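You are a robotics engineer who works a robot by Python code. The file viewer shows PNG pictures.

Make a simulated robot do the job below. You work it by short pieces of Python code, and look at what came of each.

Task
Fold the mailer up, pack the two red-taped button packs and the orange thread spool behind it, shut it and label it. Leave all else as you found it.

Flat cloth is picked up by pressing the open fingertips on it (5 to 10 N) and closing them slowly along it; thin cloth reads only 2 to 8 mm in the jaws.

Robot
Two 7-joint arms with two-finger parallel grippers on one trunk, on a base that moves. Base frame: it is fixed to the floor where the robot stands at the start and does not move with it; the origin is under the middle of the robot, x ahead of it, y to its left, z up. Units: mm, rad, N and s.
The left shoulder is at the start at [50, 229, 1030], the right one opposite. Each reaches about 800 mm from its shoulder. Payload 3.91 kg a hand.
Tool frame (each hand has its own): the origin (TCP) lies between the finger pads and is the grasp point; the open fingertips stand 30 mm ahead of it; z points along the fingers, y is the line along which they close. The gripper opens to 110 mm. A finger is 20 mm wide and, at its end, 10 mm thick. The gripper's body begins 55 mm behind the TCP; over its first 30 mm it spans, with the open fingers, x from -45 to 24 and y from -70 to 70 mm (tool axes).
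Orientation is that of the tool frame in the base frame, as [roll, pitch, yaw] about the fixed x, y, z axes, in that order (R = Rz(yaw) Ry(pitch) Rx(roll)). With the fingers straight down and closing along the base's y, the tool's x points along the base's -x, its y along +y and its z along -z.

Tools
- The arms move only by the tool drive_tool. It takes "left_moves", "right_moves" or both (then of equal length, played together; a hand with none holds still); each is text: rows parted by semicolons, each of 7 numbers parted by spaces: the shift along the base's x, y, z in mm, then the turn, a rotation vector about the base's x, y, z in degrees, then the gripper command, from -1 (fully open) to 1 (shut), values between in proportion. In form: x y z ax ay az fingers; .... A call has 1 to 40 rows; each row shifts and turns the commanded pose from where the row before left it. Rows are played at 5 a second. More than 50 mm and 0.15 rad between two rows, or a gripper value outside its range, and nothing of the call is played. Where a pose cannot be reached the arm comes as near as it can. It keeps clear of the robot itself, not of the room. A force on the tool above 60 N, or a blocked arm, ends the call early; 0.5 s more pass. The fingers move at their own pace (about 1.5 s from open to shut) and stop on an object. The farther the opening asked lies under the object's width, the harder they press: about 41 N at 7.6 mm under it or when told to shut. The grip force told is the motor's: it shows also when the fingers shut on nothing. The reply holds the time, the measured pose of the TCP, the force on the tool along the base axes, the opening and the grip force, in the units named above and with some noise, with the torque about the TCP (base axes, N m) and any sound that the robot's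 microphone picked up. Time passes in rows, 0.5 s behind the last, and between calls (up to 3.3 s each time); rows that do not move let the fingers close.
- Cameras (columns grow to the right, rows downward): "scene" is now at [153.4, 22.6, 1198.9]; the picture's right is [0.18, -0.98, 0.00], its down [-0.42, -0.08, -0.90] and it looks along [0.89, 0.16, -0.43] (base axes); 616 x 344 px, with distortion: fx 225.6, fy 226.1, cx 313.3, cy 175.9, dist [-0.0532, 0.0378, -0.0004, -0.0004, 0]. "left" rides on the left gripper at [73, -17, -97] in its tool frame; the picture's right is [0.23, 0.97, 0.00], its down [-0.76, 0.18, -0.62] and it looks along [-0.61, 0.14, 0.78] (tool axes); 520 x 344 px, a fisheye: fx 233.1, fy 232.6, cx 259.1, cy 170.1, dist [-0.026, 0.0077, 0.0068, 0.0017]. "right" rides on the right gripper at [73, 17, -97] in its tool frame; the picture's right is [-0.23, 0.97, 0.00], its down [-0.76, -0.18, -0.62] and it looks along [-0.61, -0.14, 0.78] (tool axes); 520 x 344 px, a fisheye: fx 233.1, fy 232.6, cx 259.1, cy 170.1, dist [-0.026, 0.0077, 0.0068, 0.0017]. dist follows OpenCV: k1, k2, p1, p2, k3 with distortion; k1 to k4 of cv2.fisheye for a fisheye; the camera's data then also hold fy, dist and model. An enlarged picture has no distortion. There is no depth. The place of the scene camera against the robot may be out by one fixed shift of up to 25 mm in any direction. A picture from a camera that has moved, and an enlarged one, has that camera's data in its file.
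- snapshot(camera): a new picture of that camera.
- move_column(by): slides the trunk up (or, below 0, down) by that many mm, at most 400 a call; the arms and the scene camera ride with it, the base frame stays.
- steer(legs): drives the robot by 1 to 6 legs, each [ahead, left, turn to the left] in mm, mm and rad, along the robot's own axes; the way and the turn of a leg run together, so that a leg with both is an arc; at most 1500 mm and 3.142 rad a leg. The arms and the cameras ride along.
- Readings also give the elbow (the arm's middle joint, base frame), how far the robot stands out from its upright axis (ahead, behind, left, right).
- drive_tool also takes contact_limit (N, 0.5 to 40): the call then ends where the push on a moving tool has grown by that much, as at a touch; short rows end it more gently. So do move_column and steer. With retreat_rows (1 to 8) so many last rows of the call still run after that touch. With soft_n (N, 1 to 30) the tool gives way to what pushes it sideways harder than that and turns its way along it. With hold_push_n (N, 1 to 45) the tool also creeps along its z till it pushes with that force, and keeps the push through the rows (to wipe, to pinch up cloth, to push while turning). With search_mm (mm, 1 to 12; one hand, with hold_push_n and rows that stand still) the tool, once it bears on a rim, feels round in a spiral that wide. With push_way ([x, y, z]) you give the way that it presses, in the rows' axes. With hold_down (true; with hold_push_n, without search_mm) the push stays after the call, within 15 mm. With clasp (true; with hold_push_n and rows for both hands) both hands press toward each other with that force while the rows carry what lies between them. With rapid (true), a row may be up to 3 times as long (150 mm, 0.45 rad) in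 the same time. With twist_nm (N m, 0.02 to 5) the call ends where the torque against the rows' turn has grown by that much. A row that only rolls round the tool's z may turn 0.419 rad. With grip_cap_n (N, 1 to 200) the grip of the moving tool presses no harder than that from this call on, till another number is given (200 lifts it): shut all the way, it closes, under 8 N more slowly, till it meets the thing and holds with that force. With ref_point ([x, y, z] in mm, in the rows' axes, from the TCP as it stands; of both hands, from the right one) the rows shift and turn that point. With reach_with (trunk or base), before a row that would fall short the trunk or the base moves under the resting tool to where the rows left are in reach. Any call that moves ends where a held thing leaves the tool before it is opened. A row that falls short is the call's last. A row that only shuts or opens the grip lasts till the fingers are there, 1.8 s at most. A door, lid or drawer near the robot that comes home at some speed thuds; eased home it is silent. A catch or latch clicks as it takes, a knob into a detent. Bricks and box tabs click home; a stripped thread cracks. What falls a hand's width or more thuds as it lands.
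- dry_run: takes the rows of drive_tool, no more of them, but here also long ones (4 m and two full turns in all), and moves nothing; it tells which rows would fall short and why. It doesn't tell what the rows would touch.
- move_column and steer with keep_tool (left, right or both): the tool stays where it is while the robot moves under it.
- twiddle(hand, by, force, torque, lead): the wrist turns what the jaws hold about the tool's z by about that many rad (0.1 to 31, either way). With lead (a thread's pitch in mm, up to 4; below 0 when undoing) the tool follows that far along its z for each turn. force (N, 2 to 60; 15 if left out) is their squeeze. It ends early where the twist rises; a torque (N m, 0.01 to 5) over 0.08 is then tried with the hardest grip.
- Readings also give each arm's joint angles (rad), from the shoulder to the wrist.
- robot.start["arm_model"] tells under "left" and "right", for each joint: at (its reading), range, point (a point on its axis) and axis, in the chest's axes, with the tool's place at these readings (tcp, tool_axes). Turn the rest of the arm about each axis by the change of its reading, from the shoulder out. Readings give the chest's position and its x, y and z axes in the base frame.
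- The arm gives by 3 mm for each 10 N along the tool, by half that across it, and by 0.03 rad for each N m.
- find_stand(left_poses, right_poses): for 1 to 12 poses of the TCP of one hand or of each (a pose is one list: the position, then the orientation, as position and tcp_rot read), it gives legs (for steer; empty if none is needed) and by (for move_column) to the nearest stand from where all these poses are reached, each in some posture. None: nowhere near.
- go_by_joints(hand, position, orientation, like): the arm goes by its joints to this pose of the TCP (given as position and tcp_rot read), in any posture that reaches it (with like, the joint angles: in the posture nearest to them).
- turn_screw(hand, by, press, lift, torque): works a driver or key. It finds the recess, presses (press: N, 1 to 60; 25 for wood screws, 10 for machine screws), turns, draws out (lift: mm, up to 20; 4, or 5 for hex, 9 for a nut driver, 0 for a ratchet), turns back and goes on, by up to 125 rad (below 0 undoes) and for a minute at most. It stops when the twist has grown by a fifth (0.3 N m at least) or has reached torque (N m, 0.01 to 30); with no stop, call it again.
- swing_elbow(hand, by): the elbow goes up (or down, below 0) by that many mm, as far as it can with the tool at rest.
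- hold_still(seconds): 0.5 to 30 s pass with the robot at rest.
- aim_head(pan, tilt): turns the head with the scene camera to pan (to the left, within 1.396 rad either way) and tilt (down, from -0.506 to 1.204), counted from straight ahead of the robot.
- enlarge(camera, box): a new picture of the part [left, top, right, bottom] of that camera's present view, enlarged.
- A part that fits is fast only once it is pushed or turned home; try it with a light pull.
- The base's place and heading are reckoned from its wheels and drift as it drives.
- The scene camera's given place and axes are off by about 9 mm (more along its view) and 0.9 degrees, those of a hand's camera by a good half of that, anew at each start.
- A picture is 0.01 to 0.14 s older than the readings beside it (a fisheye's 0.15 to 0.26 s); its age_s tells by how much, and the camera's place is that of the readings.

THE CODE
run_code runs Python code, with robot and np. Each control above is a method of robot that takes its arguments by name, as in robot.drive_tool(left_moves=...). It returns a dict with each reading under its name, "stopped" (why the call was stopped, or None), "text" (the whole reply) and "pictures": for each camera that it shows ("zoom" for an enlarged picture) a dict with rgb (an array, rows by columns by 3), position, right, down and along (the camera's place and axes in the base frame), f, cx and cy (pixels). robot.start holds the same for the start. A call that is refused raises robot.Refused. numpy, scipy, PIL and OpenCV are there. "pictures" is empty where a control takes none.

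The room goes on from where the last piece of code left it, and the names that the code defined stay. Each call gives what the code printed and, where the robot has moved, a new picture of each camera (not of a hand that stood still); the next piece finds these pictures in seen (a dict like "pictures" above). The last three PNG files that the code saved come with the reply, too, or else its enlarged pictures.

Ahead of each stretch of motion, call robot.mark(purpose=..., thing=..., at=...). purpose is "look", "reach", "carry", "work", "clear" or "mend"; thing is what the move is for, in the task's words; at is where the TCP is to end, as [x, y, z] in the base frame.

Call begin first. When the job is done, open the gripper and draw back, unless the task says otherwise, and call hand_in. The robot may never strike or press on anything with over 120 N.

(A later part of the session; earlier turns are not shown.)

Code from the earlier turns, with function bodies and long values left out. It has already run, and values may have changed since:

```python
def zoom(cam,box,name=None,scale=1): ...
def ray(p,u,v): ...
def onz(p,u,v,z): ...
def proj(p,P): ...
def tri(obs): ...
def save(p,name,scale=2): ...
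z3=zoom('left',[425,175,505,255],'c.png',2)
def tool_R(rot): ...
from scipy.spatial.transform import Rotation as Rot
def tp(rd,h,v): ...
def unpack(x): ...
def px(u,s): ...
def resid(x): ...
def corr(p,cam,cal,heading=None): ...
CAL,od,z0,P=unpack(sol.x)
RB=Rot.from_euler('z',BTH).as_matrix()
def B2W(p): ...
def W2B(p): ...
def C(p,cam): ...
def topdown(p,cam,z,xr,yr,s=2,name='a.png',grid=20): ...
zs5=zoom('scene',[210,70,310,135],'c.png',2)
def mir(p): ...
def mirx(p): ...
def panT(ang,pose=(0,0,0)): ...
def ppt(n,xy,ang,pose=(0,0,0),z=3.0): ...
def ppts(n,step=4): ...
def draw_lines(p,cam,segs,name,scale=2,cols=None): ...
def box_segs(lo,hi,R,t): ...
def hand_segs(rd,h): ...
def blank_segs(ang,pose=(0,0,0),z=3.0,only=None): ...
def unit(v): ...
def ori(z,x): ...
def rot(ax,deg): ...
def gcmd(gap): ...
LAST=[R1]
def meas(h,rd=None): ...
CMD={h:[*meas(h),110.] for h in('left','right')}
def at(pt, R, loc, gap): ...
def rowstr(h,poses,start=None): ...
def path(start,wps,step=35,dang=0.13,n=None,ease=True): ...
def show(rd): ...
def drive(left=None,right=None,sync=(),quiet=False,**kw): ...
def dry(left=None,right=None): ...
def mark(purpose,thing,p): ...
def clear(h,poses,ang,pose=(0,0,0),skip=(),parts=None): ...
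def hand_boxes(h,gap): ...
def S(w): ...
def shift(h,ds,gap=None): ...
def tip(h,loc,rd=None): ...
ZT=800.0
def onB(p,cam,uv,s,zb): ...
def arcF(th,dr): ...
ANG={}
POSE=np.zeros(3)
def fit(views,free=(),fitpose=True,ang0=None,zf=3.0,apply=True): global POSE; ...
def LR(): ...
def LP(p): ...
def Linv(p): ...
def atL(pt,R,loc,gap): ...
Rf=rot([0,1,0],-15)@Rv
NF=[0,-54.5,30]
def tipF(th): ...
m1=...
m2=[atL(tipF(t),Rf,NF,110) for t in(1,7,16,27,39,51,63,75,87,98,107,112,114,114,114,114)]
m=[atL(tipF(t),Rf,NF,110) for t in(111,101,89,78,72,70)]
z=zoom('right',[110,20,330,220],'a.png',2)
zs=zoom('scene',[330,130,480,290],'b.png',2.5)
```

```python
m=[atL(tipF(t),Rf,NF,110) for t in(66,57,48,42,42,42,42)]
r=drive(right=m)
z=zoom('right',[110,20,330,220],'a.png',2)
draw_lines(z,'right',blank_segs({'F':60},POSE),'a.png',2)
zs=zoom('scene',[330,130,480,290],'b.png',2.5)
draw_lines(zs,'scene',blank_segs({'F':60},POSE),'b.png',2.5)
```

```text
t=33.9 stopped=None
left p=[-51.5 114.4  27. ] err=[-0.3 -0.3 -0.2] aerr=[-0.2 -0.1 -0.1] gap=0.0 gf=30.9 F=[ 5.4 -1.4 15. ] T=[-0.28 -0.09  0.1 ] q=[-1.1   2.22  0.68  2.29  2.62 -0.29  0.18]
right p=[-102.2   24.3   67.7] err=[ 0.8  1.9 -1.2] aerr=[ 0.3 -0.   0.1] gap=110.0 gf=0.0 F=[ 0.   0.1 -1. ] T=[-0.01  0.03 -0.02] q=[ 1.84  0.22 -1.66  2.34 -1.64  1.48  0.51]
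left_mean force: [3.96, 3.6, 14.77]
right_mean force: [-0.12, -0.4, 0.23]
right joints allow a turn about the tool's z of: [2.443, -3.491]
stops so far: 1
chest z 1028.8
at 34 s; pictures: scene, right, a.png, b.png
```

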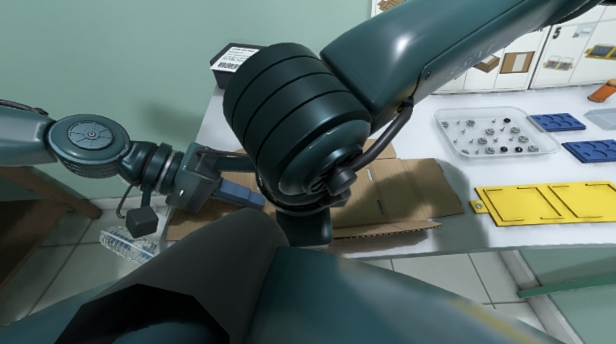

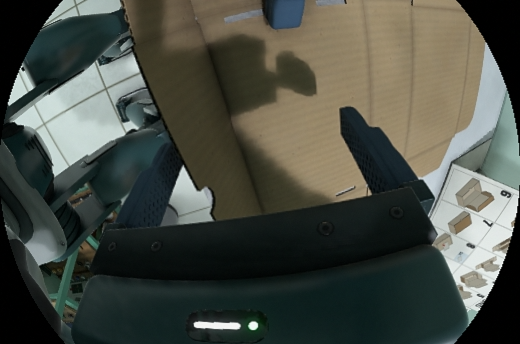

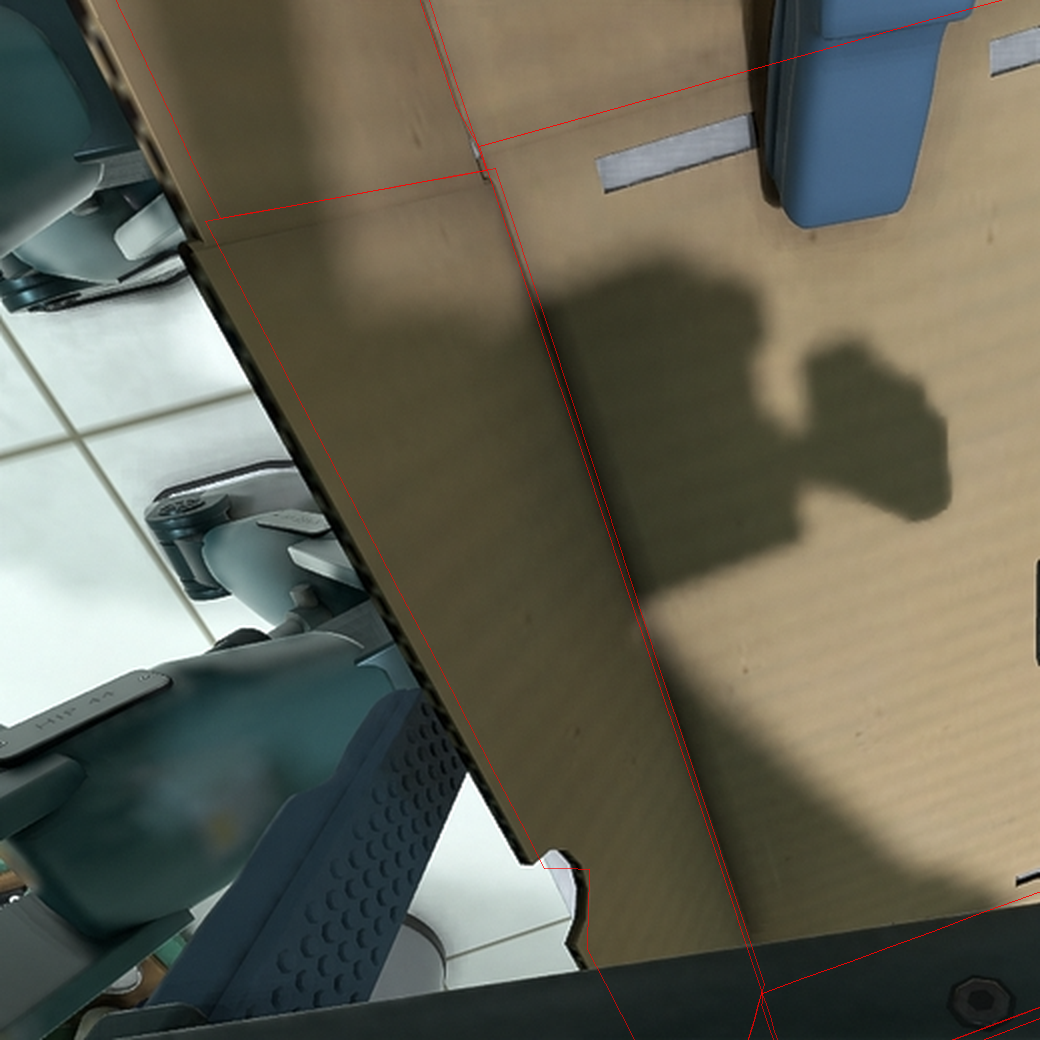

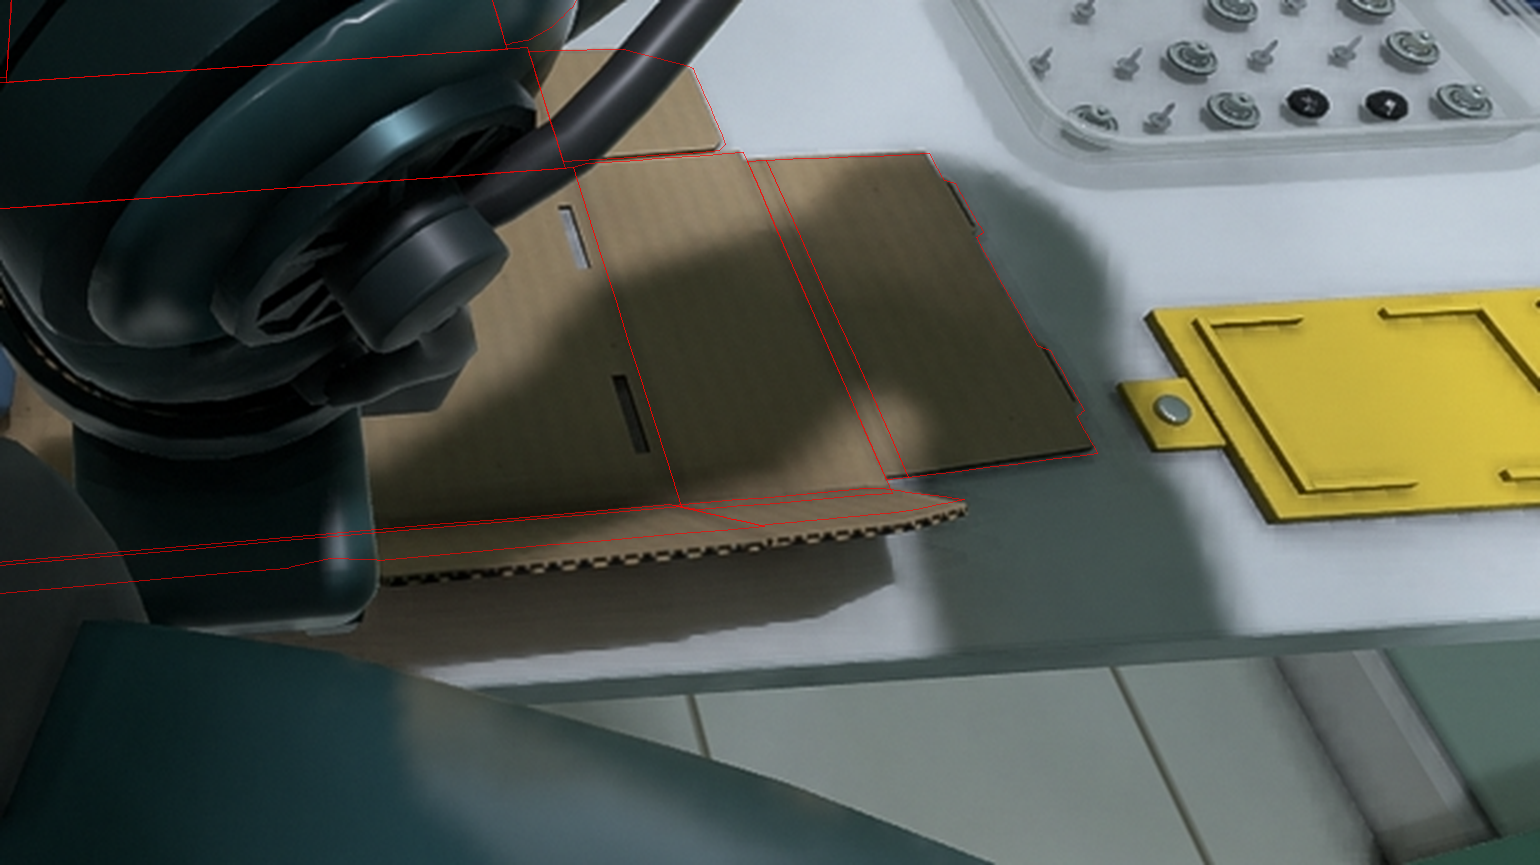

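```python
a,_=fit([(z,'right',2,{('F',-128.5,11,3):(534,862),('F',-128.5,-11,3):(577,940)})],free=['F'],fitpose=False,ang0={'F':56})
RHL2=CMD['left'][1]
t0=tip('left',[0,10,30])
mL=path(CMD['left'],[at(t0+[3,0,7],RHL2,[0,10,30],0),at(LP([22,93,9]),RHL2,[0,10,30],0),at(LP([26,92,4.5]),RHL2,[0,10,30],0)],step=14)
mark('reach','mailer',mL[-1][0])
m2=[atL(tipF(t),Rf,NF,110) for t in(47,57,70,84,98,112,125,136,145,150,150,150,150)]
for t in (120,150,178): print(t,clear('left',[mL[-1]],{'F':t},POSE,skip=('base','oL')))
dry(left=mL+[mL[-1]]*len(m2),right=[CMD['right']]*len(mL)+m2)
r=drive(left=mL,quiet=True)
r=drive(left=[CMD['left']]*2,hold_push_n=14,push_way=[0,0,-1],hold_down=True)
mark('work','mailer front wall',m2[-1][0])
r=drive(right=m2)
zs=zoom('scene',[330,130,480,290],'b.png',2.5)
draw_lines(zs,'scene',blank_segs({'F':150},POSE),'b.png',2.5)
```

```text
pose [-38.12  -0.6    1.7 ] {'F': 57.9} res {"('F', -128.5, 11, 3)": 1.0, "('F', -128.5, -11, 3)": 1.7}
120 []
150 []
178 []
every row is in reach
t=35.8 stopped=None
left p=[-20.6 108.9  27.3] err=[-6.4 -1.  -3.4] aerr=[ 0.2  0.9 -0.7] gap=0.0 gf=31.3 F=[-2.6  1.1 11.4] T=[-0.16  0.09 -0.03] q=[-1.17  2.26  0.77  2.16  2.66 -0.39  0.18]
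right p=[-102.3   24.6   68. ] err=[ 0.7  2.1 -0.9] aerr=[ 0.3 -0.   0.1] gap=110.0 gf=0.1 F=[ 0.9 -0.2  0.2] T=[-0.03 -0.02  0.  ] q=[ 1.84  0.22 -1.66  2.34 -1.64  1.48  0.51]
left_mean force: [-2.58, -1.13, 10.19]
right_mean force: [0.08, -0.12, -0.42]
left joints allow a turn about the tool's z of: [3.142, -2.967]
stops so far: 1
chest z 1028.9
t=38.5 stopped=None
left p=[-19.9 108.8  27.1] err=[ 0.7 -0.1 -0.2] aerr=[-0.1 -0.3  0.2] gap=0.0 gf=30.7 F=[-0.8  0.4 13.5] T=[-0.26  0.05  0.01] q=[-1.15  2.27  0.75  2.16  2.71 -0.38  0.13]
right p=[-22.6  25.6  72.7] err=[-1.3  0.7  4.1] aerr=[0.5 1.3 0.1] gap=110.0 gf=0.2 F=[-6.7  0.1  9.3] T=[-0.05  0.71  0.06] q=[ 1.81  0.31 -1.68  2.11 -1.63  1.46  0.19]
left_mean force: [-1.13, -0.22, 13.65]
right_mean force: [-3.79, -6.14, 9.8]
right joints allow a turn about the tool's z of: [2.793, -3.142]
stops so far: 1
chest z 1026.8
at 39 s; pictures: scene, right, left, b.png
```

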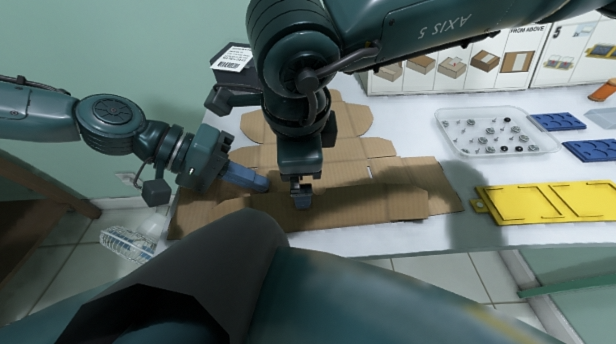

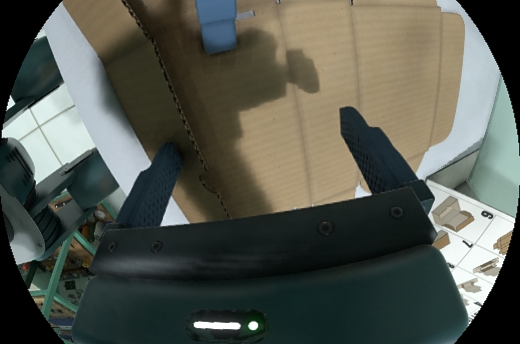

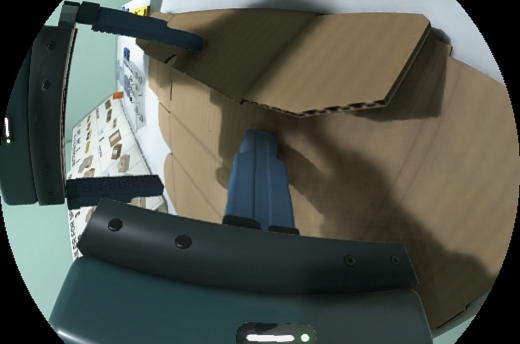

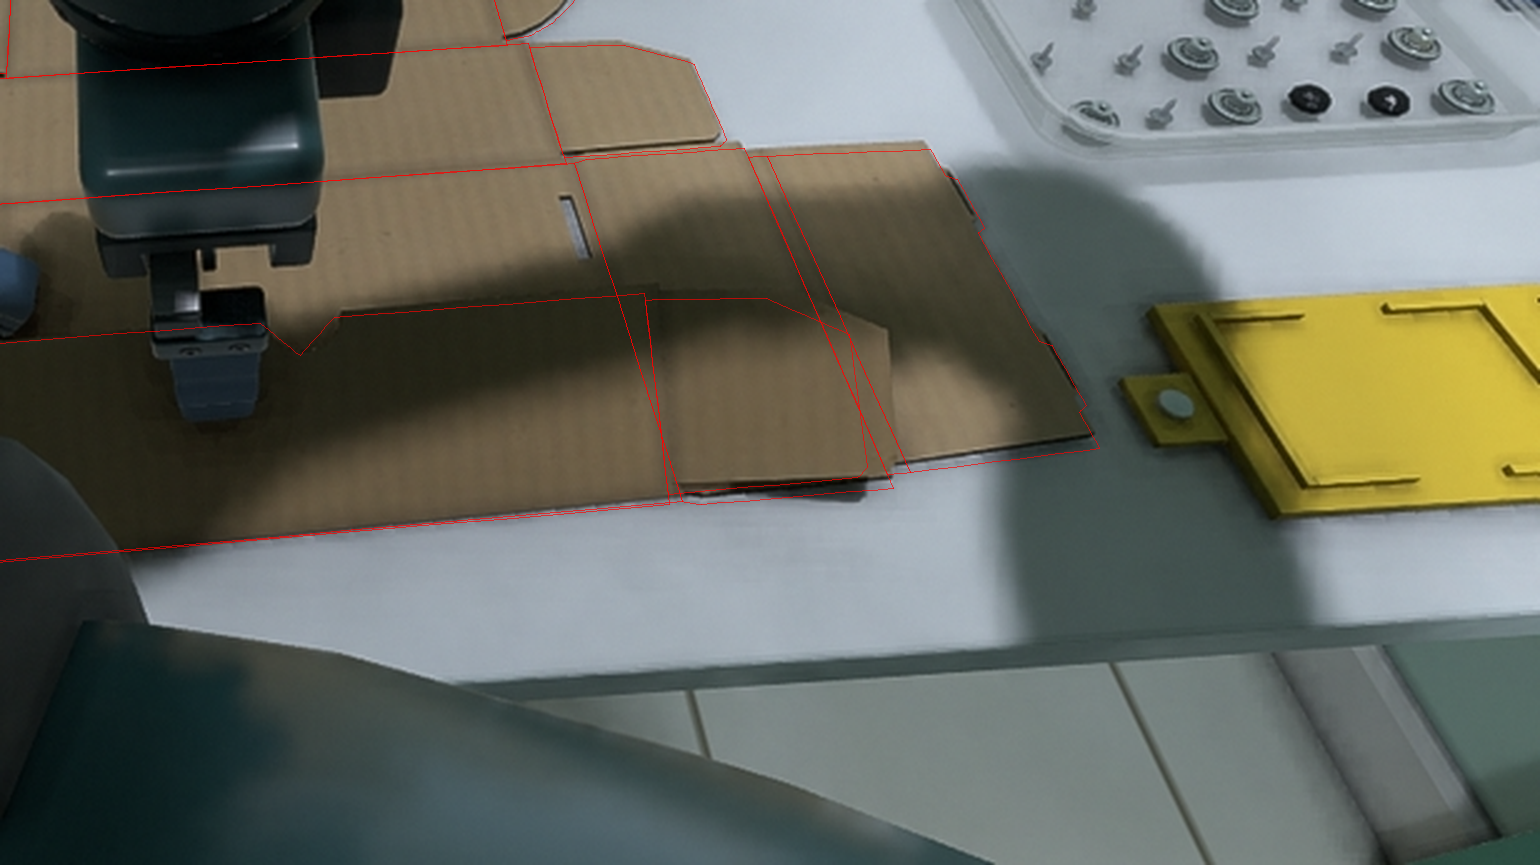

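```python
a,po=fit([(zs,'scene',2.5,{('F',-128.5,-105,0):(659,286),('eFR',-111.5,-166,0):(888,329),('eFR',-72,-166,0):(893,468),('F',-128.5,-11,0):(338,313),'iRf':(1093,435),'iRb':(924,141),'oRb':(739,141),'sRB':(576,227),'eBR1':(690,60)})],free=['F','eFR'],ang0={'F':140},apply=False)
z=zoom('left',[220,0,480,140],'a.png',2.2)
draw_lines(z,'left',blank_segs(a,po,z=0),'a.png',2.2)
z2_=zoom('scene',[370,170,470,230],'b.png',2.2)
z3_=zoom('right',[60,0,300,200],'c.png',2)
draw_lines(z3_,'right',blank_segs(a,po,z=0),'c.png',2)
```

```text
pose [-36.47  -0.67   2.34] {'F': 140.5, 'eFR': -13.2} res {"('F', -128.5, -105, 0)": 0.2, "('eFR', -111.5, -166, 0)": 0.8, "('eFR', -72, -166, 0)": 0.3, "('F', -128.5, -11, 0)": 0.3, 'iRf': 0.7, 'iRb': 0.2, 'oRb': 0.2, 'sRB': 0.6, 'eBR1': 0.9}
at 39 s; pictures: a.png, b.png, c.png
```

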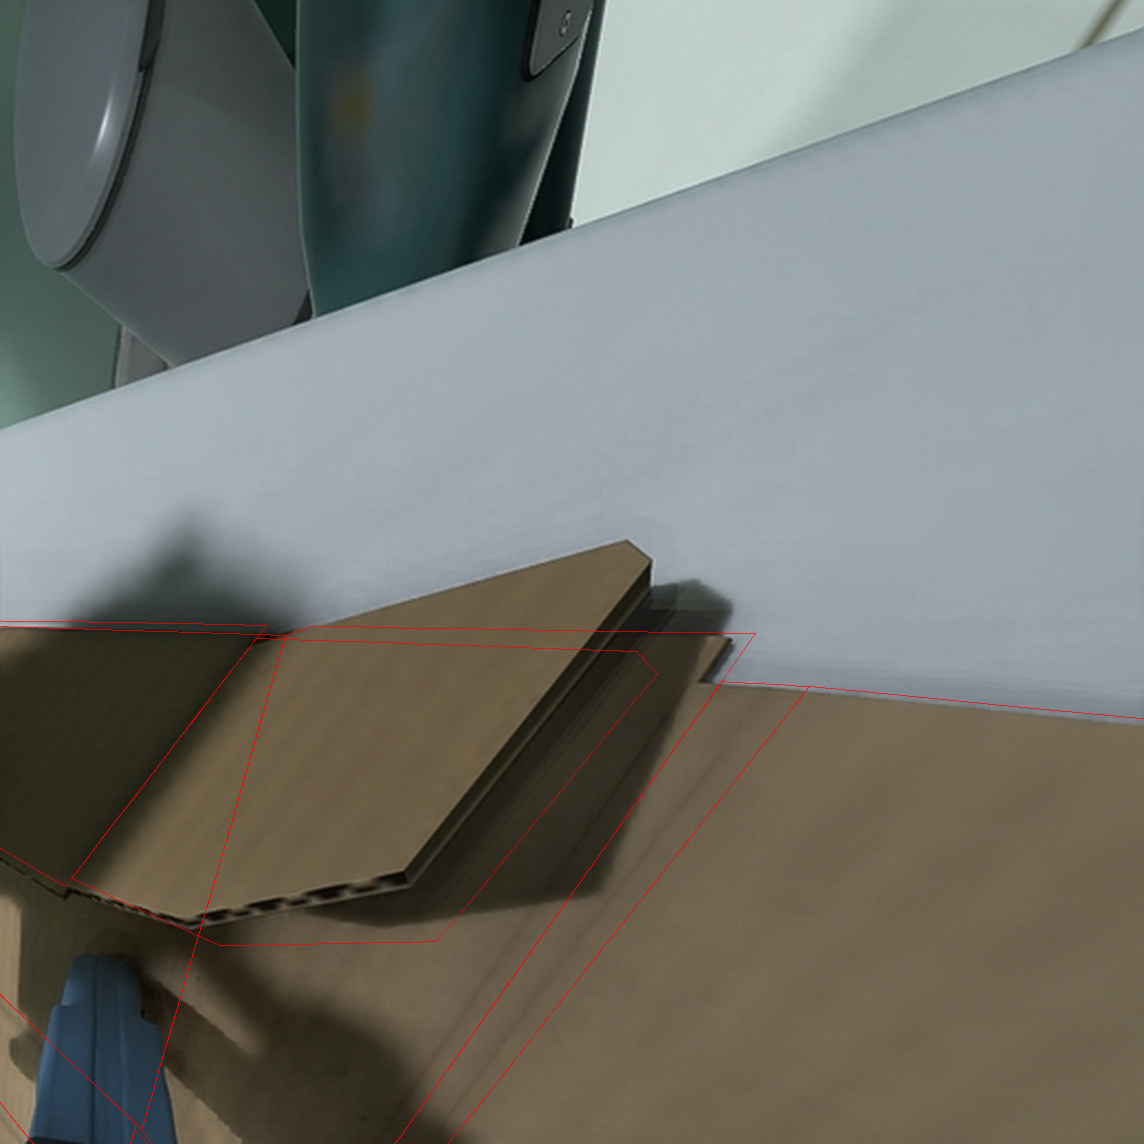

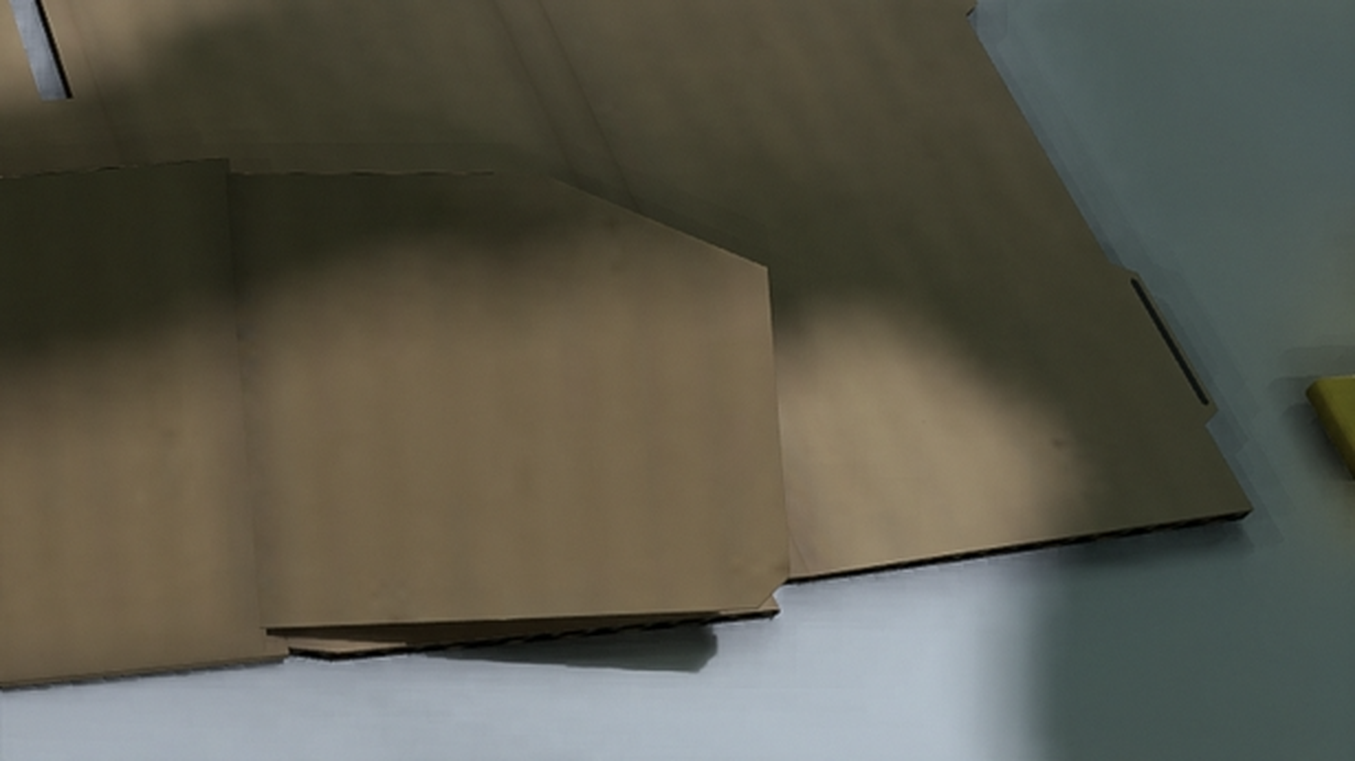

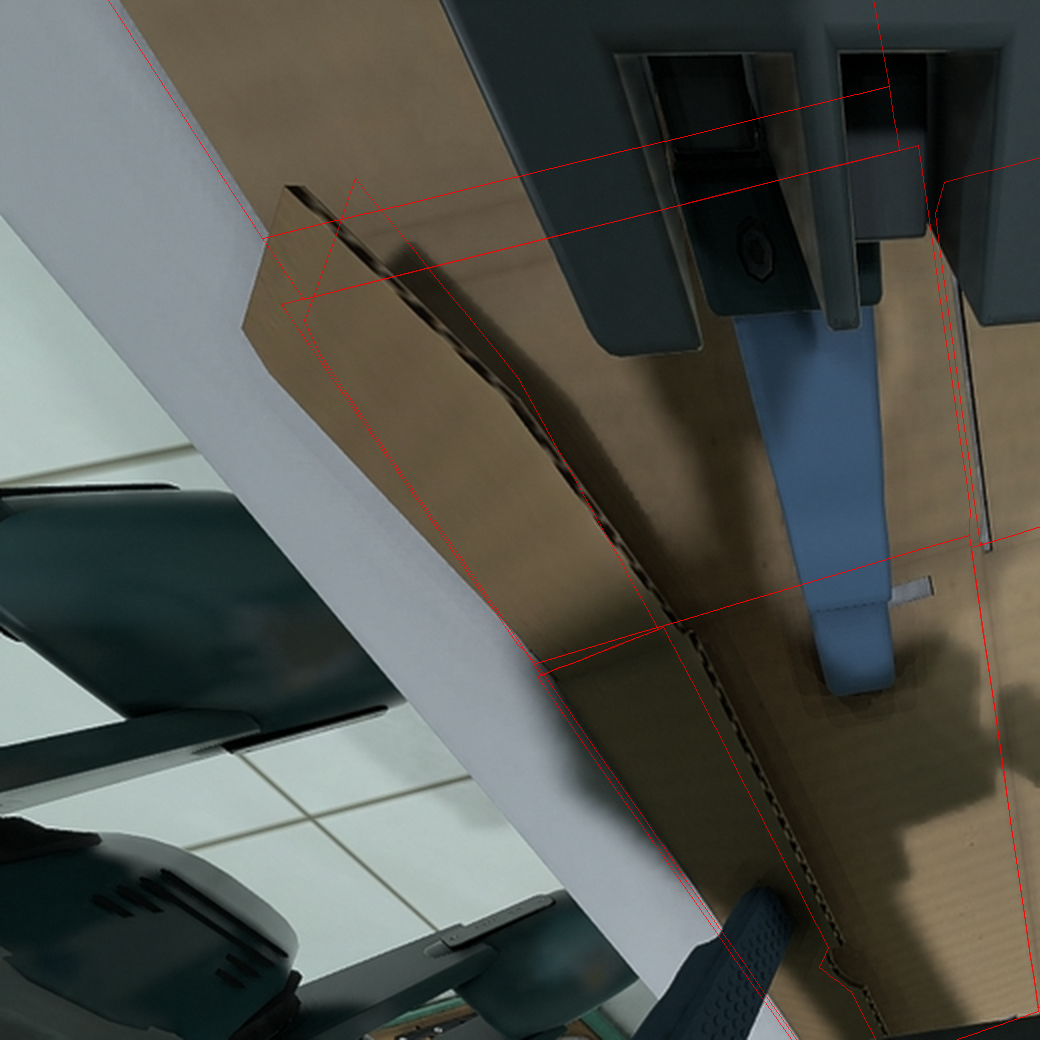

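```python
POSE=np.array(po)
m=[atL(tipF(t),Rf,NF,110) for t in(143,130,113,96,80,68,62,60)]
mark('clear','mailer front wall',m[-1][0])
r=drive(right=m)
zs=zoom('scene',[330,130,480,290],'b.png',2.5)
draw_lines(zs,'scene',blank_segs({'F':80},POSE),'b.png',2.5)
z=zoom('left',[220,0,480,140],'a.png',2.2)
draw_lines(z,'left',blank_segs({'F':80},POSE),'a.png',2.2)
```

```text
t=41.0 stopped=None
left p=[-18.1 110.3  25.8] err=[ 2.6  1.4 -1.5] aerr=[-0.2 -0.2  0.1] gap=0.0 gf=30.9 F=[-1.8  0.2 14.3] T=[-0.22  0.04 -0.03] q=[-1.16  2.27  0.75  2.16  2.71 -0.38  0.13]
right p=[-85.6  22.8  81.8] err=[1.2 0.5 0.3] aerr=[ 0.4 -0.  -0. ] gap=110.0 gf=0.0 F=[ 0.4  0.4 -1. ] T=[-0.01  0.02 -0.01] q=[ 1.85  0.26 -1.64  2.29 -1.6   1.49  0.42]
right joints allow a turn about the tool's z of: [2.618, -3.316]
stops so far: 1
chest z 1028.9
at 41 s; pictures: scene, right, b.png, a.png
```

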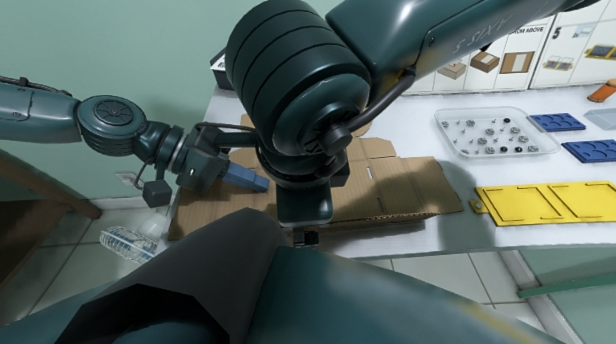

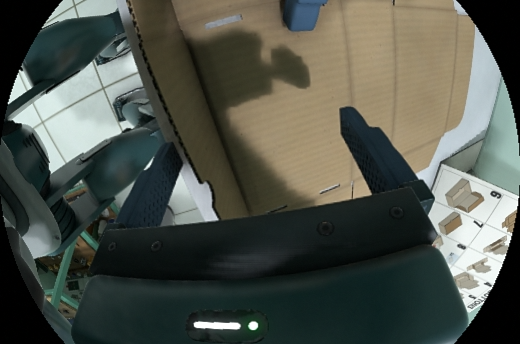

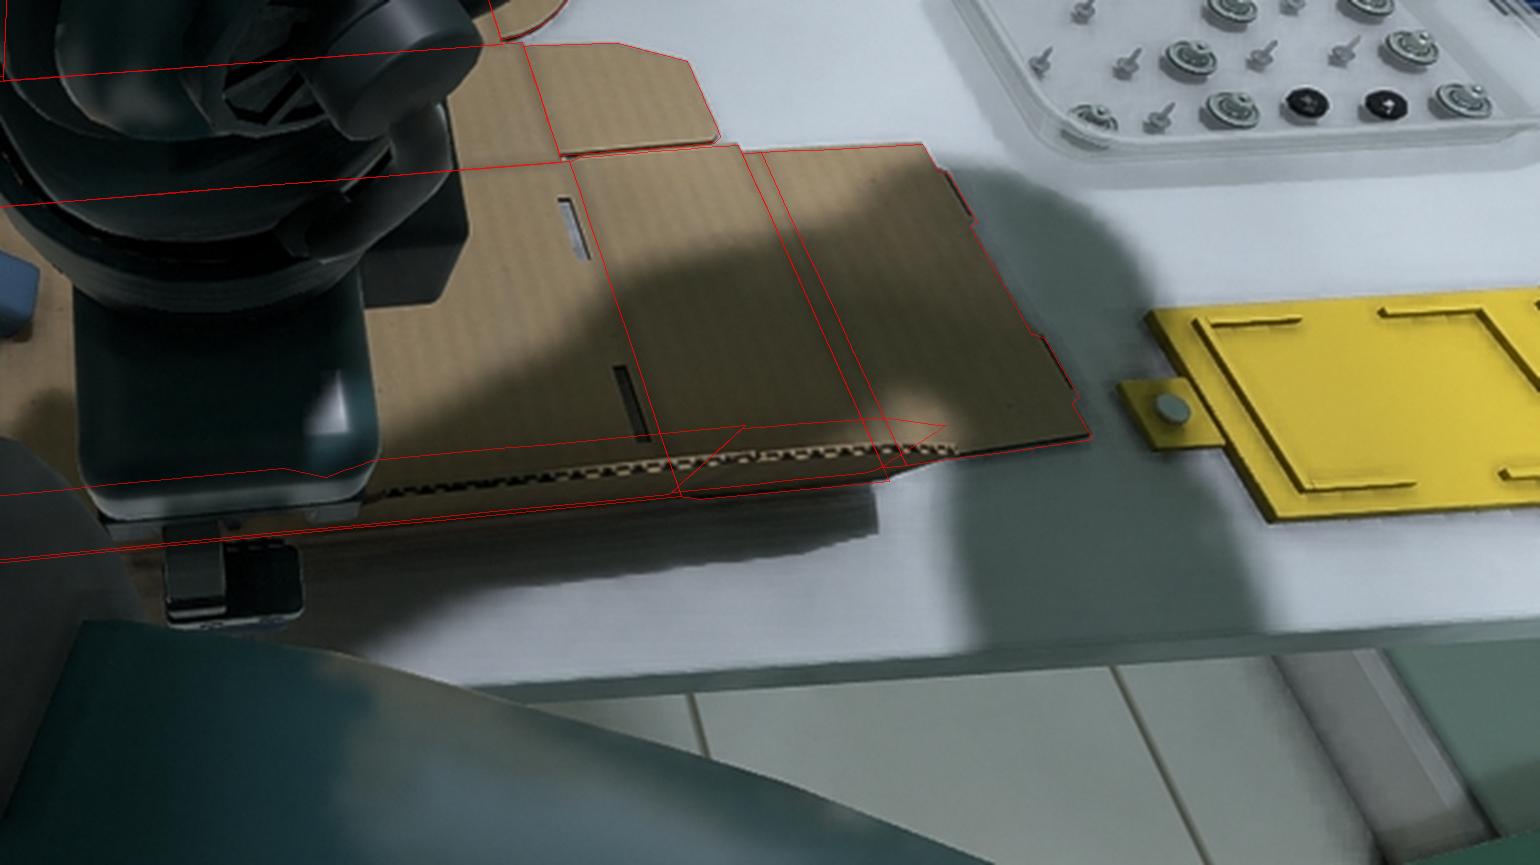

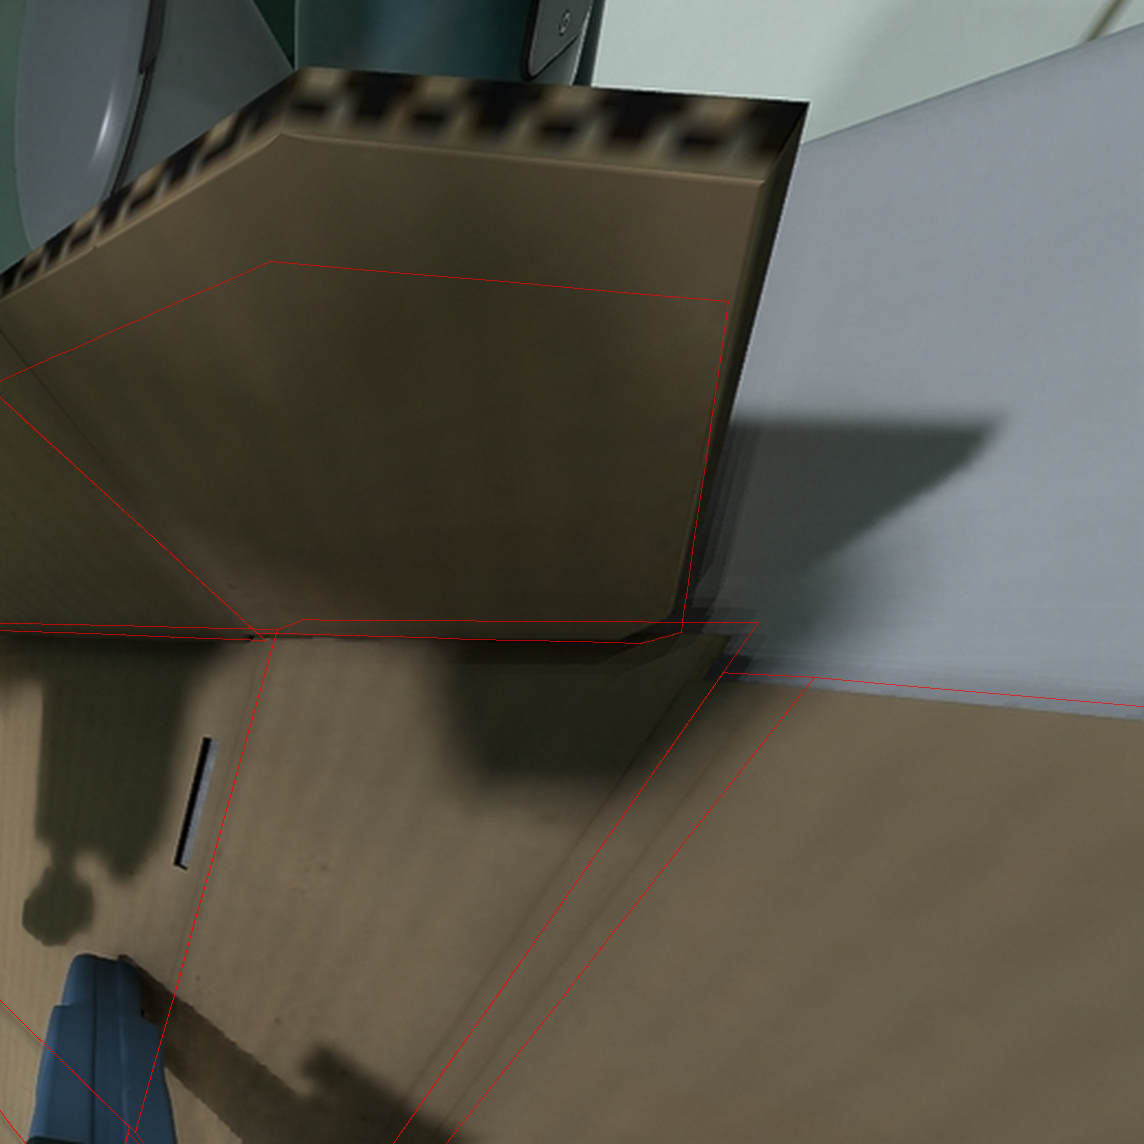

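```python
a,po=fit([(zs,'scene',2.5,{('F',-128.5,-105,1.5):(754,456),('eFR',-111.5,-166,1.5):(957,449),'iRf':(1089,436),'iRb':(922,144),'oRb':(738,145),'sRB':(574,228),'sRF':(631,403),'eBR1':(688,61)}),
 (z,'left',2.2,{('eFL',-111.5,166,3):(762,183),('eFL',-124.3,142,3):(283,133),('eFL',-111.5,166,0):(808,102),('eFL',-124.3,142,0):(303,68)})],free=['F','eFR','eFL'],ang0={'F':72})
def odo0(p): # start-frame camera -> present frame
    q=dict(p); Rz=Rot.from_euler('z',-od[2]).as_matrix()
    q['position']=Rz@(np.array(p['position'])-[od[0],od[1],0])
    for k in('right','down','along'): q[k]=Rz@np.array(p[k])
    return q
qa=odo0(C(z3,'left')); qb=C(zs5,'scene')
LAB={}
for k,a_,b_ in(('FL',(632,382),(304,314)),('FR',(357,436),(558,349)),('BR',(278,587),(736,182)),('BL',(504,550),(505,155)),('boxTFR',(263,490),(690,308)),('boxBFR',(122,353),(722,545)),('boxBFL',(447,280),(368,492))):
    X,res=tri([(qa,*px(a_,2)),(qb,*px(b_,2))]); LAB[k]=W2B(X); print(k,W2B(X).round(1),np.round(res,1))
```

```text
pose [-36.36  -1.27   2.62] {'F': 74.5, 'eFR': -1.2, 'eFL': 1.1} res {"('F', -128.5, -105, 1.5)": 1.1, "('eFR', -111.5, -166, 1.5)": 0.0, 'iRf': 1.4, 'iRb': 0.6, 'oRb': 0.7, 'sRB': 0.3, 'sRF': 0.8, 'eBR1': 0.5, "('eFL', -111.5, 166, 3)": 0.7, "('eFL', -124.3, 142, 3)": 0.8, "('eFL', -111.5, 166, 0)": 0.6, "('eFL', -124.3, 142, 0)": 1.2}
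FL [238.4 211.9  88.7] [0.7 0.7]
FR [205.6 140.9  93.3] [0.6 0.6]
BR [303.6 109.   94.8] [0.2 0.2]
BL [323.  175.   95.8] [0.7 0.7]
boxTFR [261.2 119.8  78. ] [1. 1.]
boxBFR [173.  102.9  57.4] [0.2 0.2]
boxBFL [274.3 220.2  20.2] [1. 1.]
at 41 s; pictures: none, as the robot has not moved
```

```python
for nm,bot,top in(('FR',(722,547),(688,310)),('FL',(366,494),(306,258)),('BR',(860,388),(837,162))):
    b=onB(zs5,'scene',bot,2,0); hs=np.arange(40,130,.5)
    e=[np.linalg.norm(onB(zs5,'scene',top,2,h)[:2]-b[:2]) for h in hs]
    print(nm,b.round(1),hs[np.argmin(e)],round(min(e),1))
for h in(68,72,76):
    print(h,[onB(zs5,'scene',uv,2,h).round(1) for uv in((304,314),(558,349),(736,182),(505,155))])
    print('  ',[W2B(onz(qa,*px(uv,2),ZT+h)).round(1) for uv in((632,382),(357,436),(278,587),(504,550))])
print(ppt('tuck',(314,72),ANG,POSE),ppt('dL',(232,150),ANG,POSE),ppt('iL',(0,237.7),ANG,POSE))
```

```text
FR [274.3 122.6   0. ] 71.5 0.9
FL [309.5 234.2   0. ] 73.0 0.9
BR [374.9  90.    0. ] 72.5 0.2
68 [array([283.8, 229. ,  68. ]), array([259.8, 155.3,  68. ]), array([372.3, 120.7,  68. ]), array([396.1, 194.8,  68. ])]
   [array([290.8, 231.6,  68. ]), array([265.6, 156.2,  68. ]), array([380.4, 121.3,  68. ]), array([406.6, 196.9,  68. ])]
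72 [array([274.8, 225.8,  72. ]), array([251.2, 153.1,  72. ]), array([362., 119.,  72.]), array([385.5, 192.1,  72. ])]
   [array([280.9, 227.8,  72. ]), array([256.2, 153.7,  72. ]), array([368.9, 119.5,  72. ]), array([394.6, 193.7,  72. ])]
76 [array([265.9, 222.5,  76. ]), array([242.5, 150.9,  76. ]), array([351.8, 117.3,  76. ]), array([374.9, 189.3,  76. ])]
   [array([271.1, 223.9,  76. ]), array([246.8, 151.2,  76. ]), array([357.4, 117.6,  76. ]), array([382.7, 190.4,  76. ])]
[274.01888786  85.00546388   3.        ] [188.54044337 159.17712644   3.        ] [-47.22455406 236.1846325    3.        ]
at 41 s; pictures: none, as the robot has not moved
```

```python
mark('reach','mailer back wall',CMD['right'][0])
r=robot.steer(legs=[[-80,0,0]],keep_tool='both'); LAST[0]=r; show(r); print(r['robot x, y, heading'],W2B([*r['robot x, y, heading'][:2],800]))
for h in CMD: CMD[h][:2]=meas(h)
zs=zoom('scene',[150,70,470,270],'a.png',2.5)
draw_lines(zs,'scene',blank_segs(ANG,POSE),'a.png',2.5)
```

```text
t=42.4 stopped=None
left p=[-17.7 110.6  25.8] err=[ 3.   1.7 -1.5] aerr=[-0.2 -0.2  0.1] gap=0.0 gf=30.1 F=[-0.6 -1.5 14. ] T=[-0.28  0.01 -0.05] q=[-1.17  2.33  0.77  2.04  2.83 -0.44  0.03]
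right p=[-84.8  23.3  82.1] err=[2.  1.  0.6] aerr=[ 0.4  0.1 -0. ] gap=110.0 gf=0.1 F=[-0.2  0.2 -0.4] T=[ 0.04 -0.02  0.  ] q=[ 1.84  0.3  -1.66  2.21 -1.62  1.48  0.3 ]
stops so far: 1
cut short: leg 1
chest z 1028.5
[192.2, 197.7, 0.964] [-401.57409649   33.600246      0.        ]
at 42 s; pictures: scene, a.png
```

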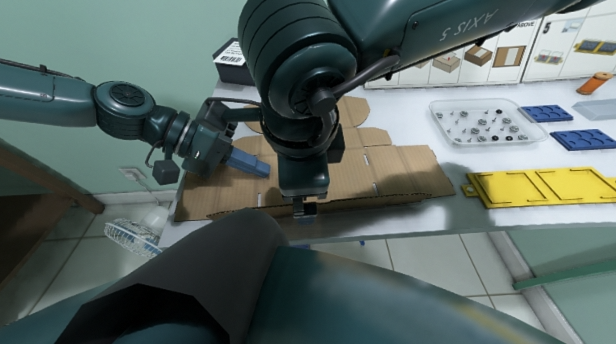

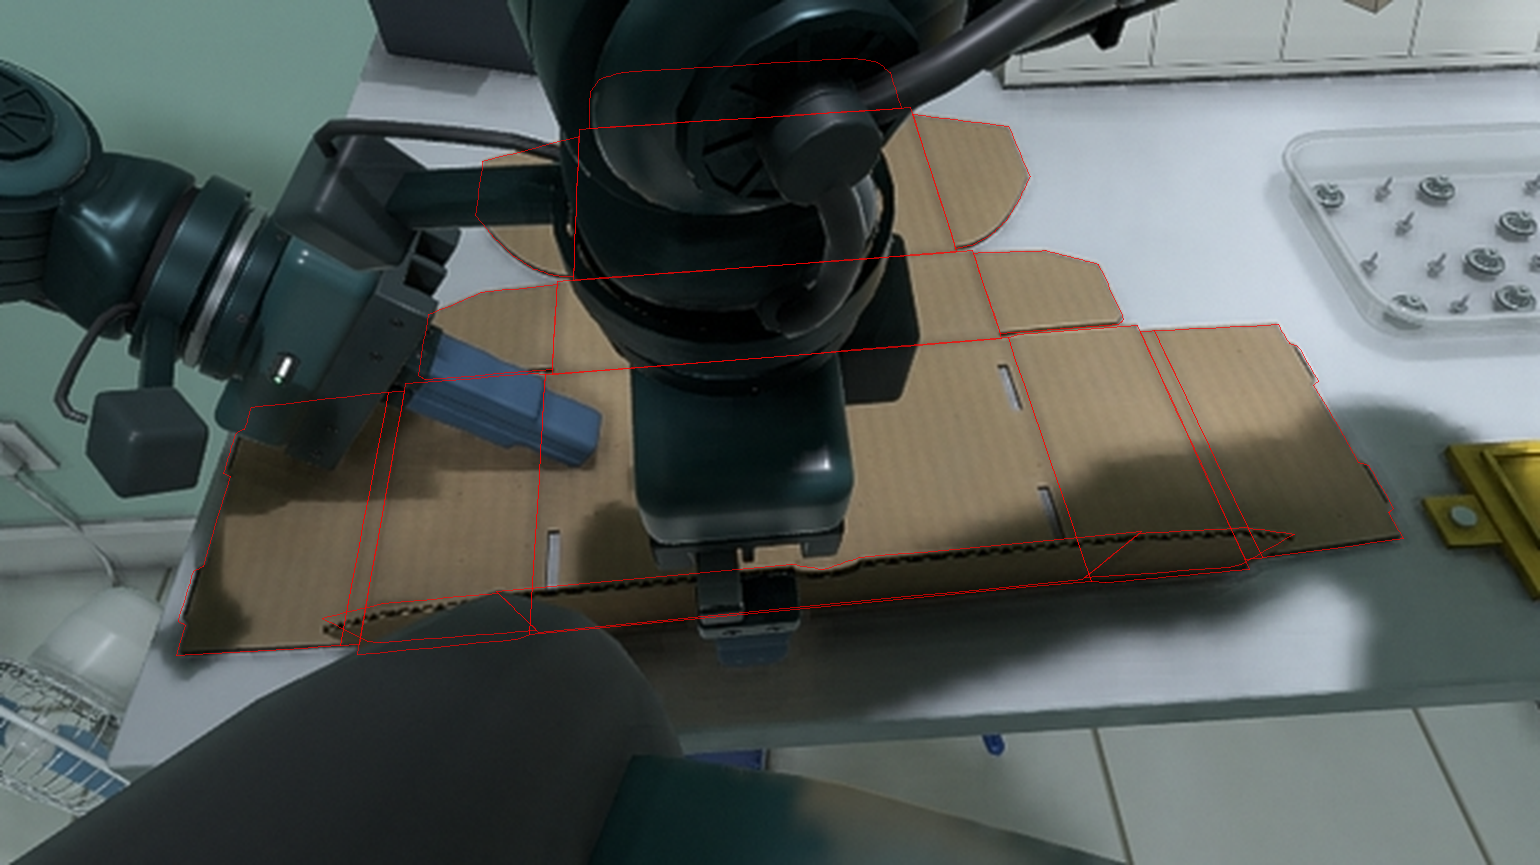

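```python
AM=robot.start['arm_model']
def fk(h,q):
    m=AM[h]; R=np.eye(3); t=np.zeros(3); pts=[];axs=[]
    for i in range(7):
        a=np.array(m['axis'][i]);p=np.array(m['point'][i])
        pts.append(R@p+t);axs.append(R@a)
        Ri=Rot.from_rotvec(unit(a)*(q[i]-m['at'][i])).as_matrix()
        t=R@(p-Ri@p)+t;R=R@Ri
    return R@np.array(m['tcp'])+t,R@np.array(m['tool_axes']).T,np.array(pts),np.array(axs)
def chest(rd=None):
    rd=rd or LAST[0]; return np.array(rd['chest position']),np.array(rd['chest axes']).T
def toChest(p,R,dxyz=(0,0,0)):
    c,A=chest(); return A.T@(B2W(p)-c)-np.array(dxyz,float),A.T@RB@R
def ik(h,p,R,q0,dxyz=(0,0,0),wmid=0.0,it=60):
    pt,Rt=toChest(p,R,dxyz); q=np.array(q0,float); rg=np.array(AM[h]['range']); mid=rg.mean(1);half=(rg[:,1]-rg[:,0])/2
    for k in range(it):
        P_,R_,pts,axs=fk(h,q)
        e=np.r_[(pt-P_)/300,Rot.from_matrix(Rt@R_.T).as_rotvec()]
        J=np.r_[np.cross(axs,P_-pts).T/300,axs.T]
        Ji=J.T@np.linalg.inv(J@J.T+1e-4*np.eye(6))
        u=(q-mid)/half
        dq=Ji@e+(np.eye(7)-Ji@J)@(-wmid*u**5*(k<it-8))
        dq*=min(1,0.3/max(1e-9,np.abs(dq).max()))
        q=np.clip(q+dq,rg[:,0],rg[:,1])
    P_,R_,pts,axs=fk(h,q)
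    return q,np.linalg.norm(pt-P_)+300*Rot.from_matrix(Rt@R_.T).magnitude(),pts[3],np.minimum(q-rg[:,0],rg[:,1]-q).min()
for h in('left','right'):
    P_,R_,_,_=fk(h,r[h+'_joint angles']); print(P_.round(1),toChest(*meas(h))[0].round(1))
def sols(h,pose,dxyz=(0,0,0),n=14):
    rg=np.array(AM[h]['range']); rs=np.random.RandomState(0); out=[]
    for i in range(n):
        q,e,el,mg=ik(h,pose[0],pose[1],rg[:,0]+(rg[:,1]-rg[:,0])*(0.15+0.7*rs.rand(7)),dxyz,wmid=0.5,it=70)
        if e<2 and not any(np.abs(q-o[0]).max()<0.4 for o in out): out.append((q,el,mg))
    for q,el,mg in sorted(out,key=lambda o:-o[2]): print('   q',q.round(2),'elbow',el.round(),'margin %.2f'%mg)
    return out
tests={'lid entry':at([96,156,19],ori([0,-1,-.14],[0,0,1]),[0,0,30],0),
'lid 90':at([15,156,90],ori([0,-1,-.14],[-1,0,0]),[0,0,30],0),
'lid 138':at([-55,156,70],ori([0,-1,-.5],[-1,0,0]),[0,0,30],0),
'side vertical':at([-60,170,30],ori([0,0,-1],[-1,0,0]),[0,0,30],0),
'side scoop':at([-60,300,0],ori([0,-1,-1],[-1,0,0]),[0,0,30],0)}
for k,v in tests.items(): print(k); sols('left',v)
```

```text
[ 384.3   77.1 -202. ] [ 384.9   79.2 -203. ]
[ 318.1   -9.9 -147.1] [ 318.    -8.2 -146.7]
lid entry
   q [ 0.69  0.75 -0.73  1.38 -0.77  1.22 -1.5 ] elbow [ 211.  431. -172.] margin 0.79
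   q [ 0.53  0.52 -0.3   1.38  2.01 -1.44  1.8 ] elbow [ 203.  379. -225.] margin 0.57
   q [ 1.65  0.78 -2.34  1.38 -2.7  -1.1   0.88] elbow [280. 437.   5.] margin 0.16
   q [ 1.75 -0.16  2.54  1.38 -1.34 -1.99  0.47] elbow [356. 192.  39.] margin 0.01
lid 90
   q [ 0.33  0.62 -0.12  1.85  2.03 -1.39  0.53] elbow [ 151.  407. -234.] margin 0.62
   q [ 0.32  0.56 -0.06  1.85 -1.16  1.44 -2.59] elbow [ 153.  392. -244.] margin 0.41
   q [ 1.65  1.16 -2.03  1.85  0.06  0.87  2.77] elbow [191. 506.   3.] margin 0.23
   q [ 1.93  1.07 -2.39  1.85 -2.84 -0.9  -0.57] elbow [206. 494.  43.] margin 0.02
lid 138
   q [ 0.26  0.94 -0.19  2.18  1.94 -1.25  0.71] elbow [ 117.  476. -176.] margin 0.33
   q [ 0.24  0.89 -0.15  2.18 -1.23  1.3  -2.41] elbow [ 117.  467. -188.] margin 0.33
   q [-0.63  2.34  0.1   2.18  0.53  0.71  2.35] elbow [193. 451. 163.] margin 0.23
   q [-0.62  2.44  0.04  2.18 -2.47 -0.77 -0.92] elbow [204. 430. 181.] margin 0.13
side vertical
   q [ 1.76  0.78 -1.69  2.22  1.68 -1.5   1.43] elbow [281. 432.  41.] margin 0.29
   q [ 1.79  0.77 -1.73  2.22 -1.45  1.47 -1.71] elbow [281. 432.  48.] margin 0.29
   q [-0.91  2.51  0.92  2.22  1.89 -1.1   1.34] elbow [263. 398. 151.] margin 0.05
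side scoop
   q [ 0.31  1.55 -0.55  2.02  2.24 -1.1   0.19] elbow [ 71. 539. -10.] margin 0.50
   q [-0.11  1.27  0.07  2.02  2.01 -1.35  0.36] elbow [ 60. 525. -93.] margin 0.50
   q [-0.08  1.13  0.13  2.02 -1.23  1.48 -2.73] elbow [  60.  510. -131.] margin 0.27
   q [ 2.06 -0.12  2.31  2.02 -1.85 -1.58 -1.59] elbow [330. 205. 133.] margin 0.26
   q [ 0.35  1.55 -0.59  2.02 -0.9   1.1  -2.95] elbow [ 71. 539. -10.] margin 0.05
   q [-0.6   2.53 -0.34  2.02 -2.64 -0.86 -1.01] elbow [207. 413. 195.] margin 0.04
at 42 s; pictures: none, as the robot has not moved
```

```python
def wallF_pose(th,y,r_=56,gap=0):
    t=np.radians(th); d=np.array([-np.cos(t),0,np.sin(t)])
    return atL(np.array([-66,y,1.5])+r_*d,ori(-d,[0,1,0]),[0,0,0],gap)
pin=wallF_pose(74.5,27)
mR=path([*CMD['right'][:2],0.],[pin],n=6); mR+=[mR[-1]]*2
pL,RL,_=CMD['left']
mL=path(CMD['left'],[[pL+[4,25,32],RL,0.],[pL+[25,130,75],RL,0.]],n=8)
dry(left=mL,right=mR)
Rent=ori([0,-1,-.14],[0,0,1])
pre=at([96,275,38],Rent,[0,0,30],0)
q0,e,_,_=ik('left',*mL[-1][:2],LAST[0]['left_joint angles'],wmid=0.1); print(q0.round(2),e)
q1,e,el,mg=ik('left',*pre[:2],[0.4,0.8,-0.45,1.38,2.1,-1.35,1.7]); print(q1.round(2),e,el,mg)
c,A=chest()
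for u in np.linspace(0,1,9):
    P_,R_,pts,_=fk('left',q0+(q1-q0)*u); print(W2B(c+A@(P_+R_@[0,0,30])).round(),'elbow',W2B(c+A@pts[3]).round(),'wrist',W2B(c+A@pts[5]).round())
```

```text
every row is in reach
[-0.96  1.98  0.77  1.88  2.7  -0.98  0.09] 2.0117286087907623e-13
[ 0.63  0.77 -0.38  1.18  2.27 -1.61  1.66] 1.9784480282863517e-13 [ 198.35872338  439.56543732 -173.6172966 ] 0.40155814314971017
[  6. 217.  83.] elbow [-232.  539.  296.] wrist [ 17. 391. 216.]
[ 28. 294.  99.] elbow [-277.  557.  284.] wrist [  5. 467. 233.]
[ 34. 359. 105.] elbow [-314.  568.  256.] wrist [-17. 533. 231.]
[ 33. 404.  98.] elbow [-337.  571.  216.] wrist [-36. 581. 209.]
[ 33. 425.  80.] elbow [-342.  566.  170.] wrist [-44. 609. 173.]
[ 40. 420.  57.] elbow [-329.  553.  125.] wrist [-34. 613. 130.]
[ 56. 389.  39.] elbow [-298.  532.   88.] wrist [ -4. 594.  92.]
[ 77. 339.  31.] elbow [-255.  505.   63.] wrist [ 42. 553.  69.]
[ 96. 275.  38.] elbow [-204.  471.   55.] wrist [ 96. 493.  69.]
at 42 s; pictures: scene
```

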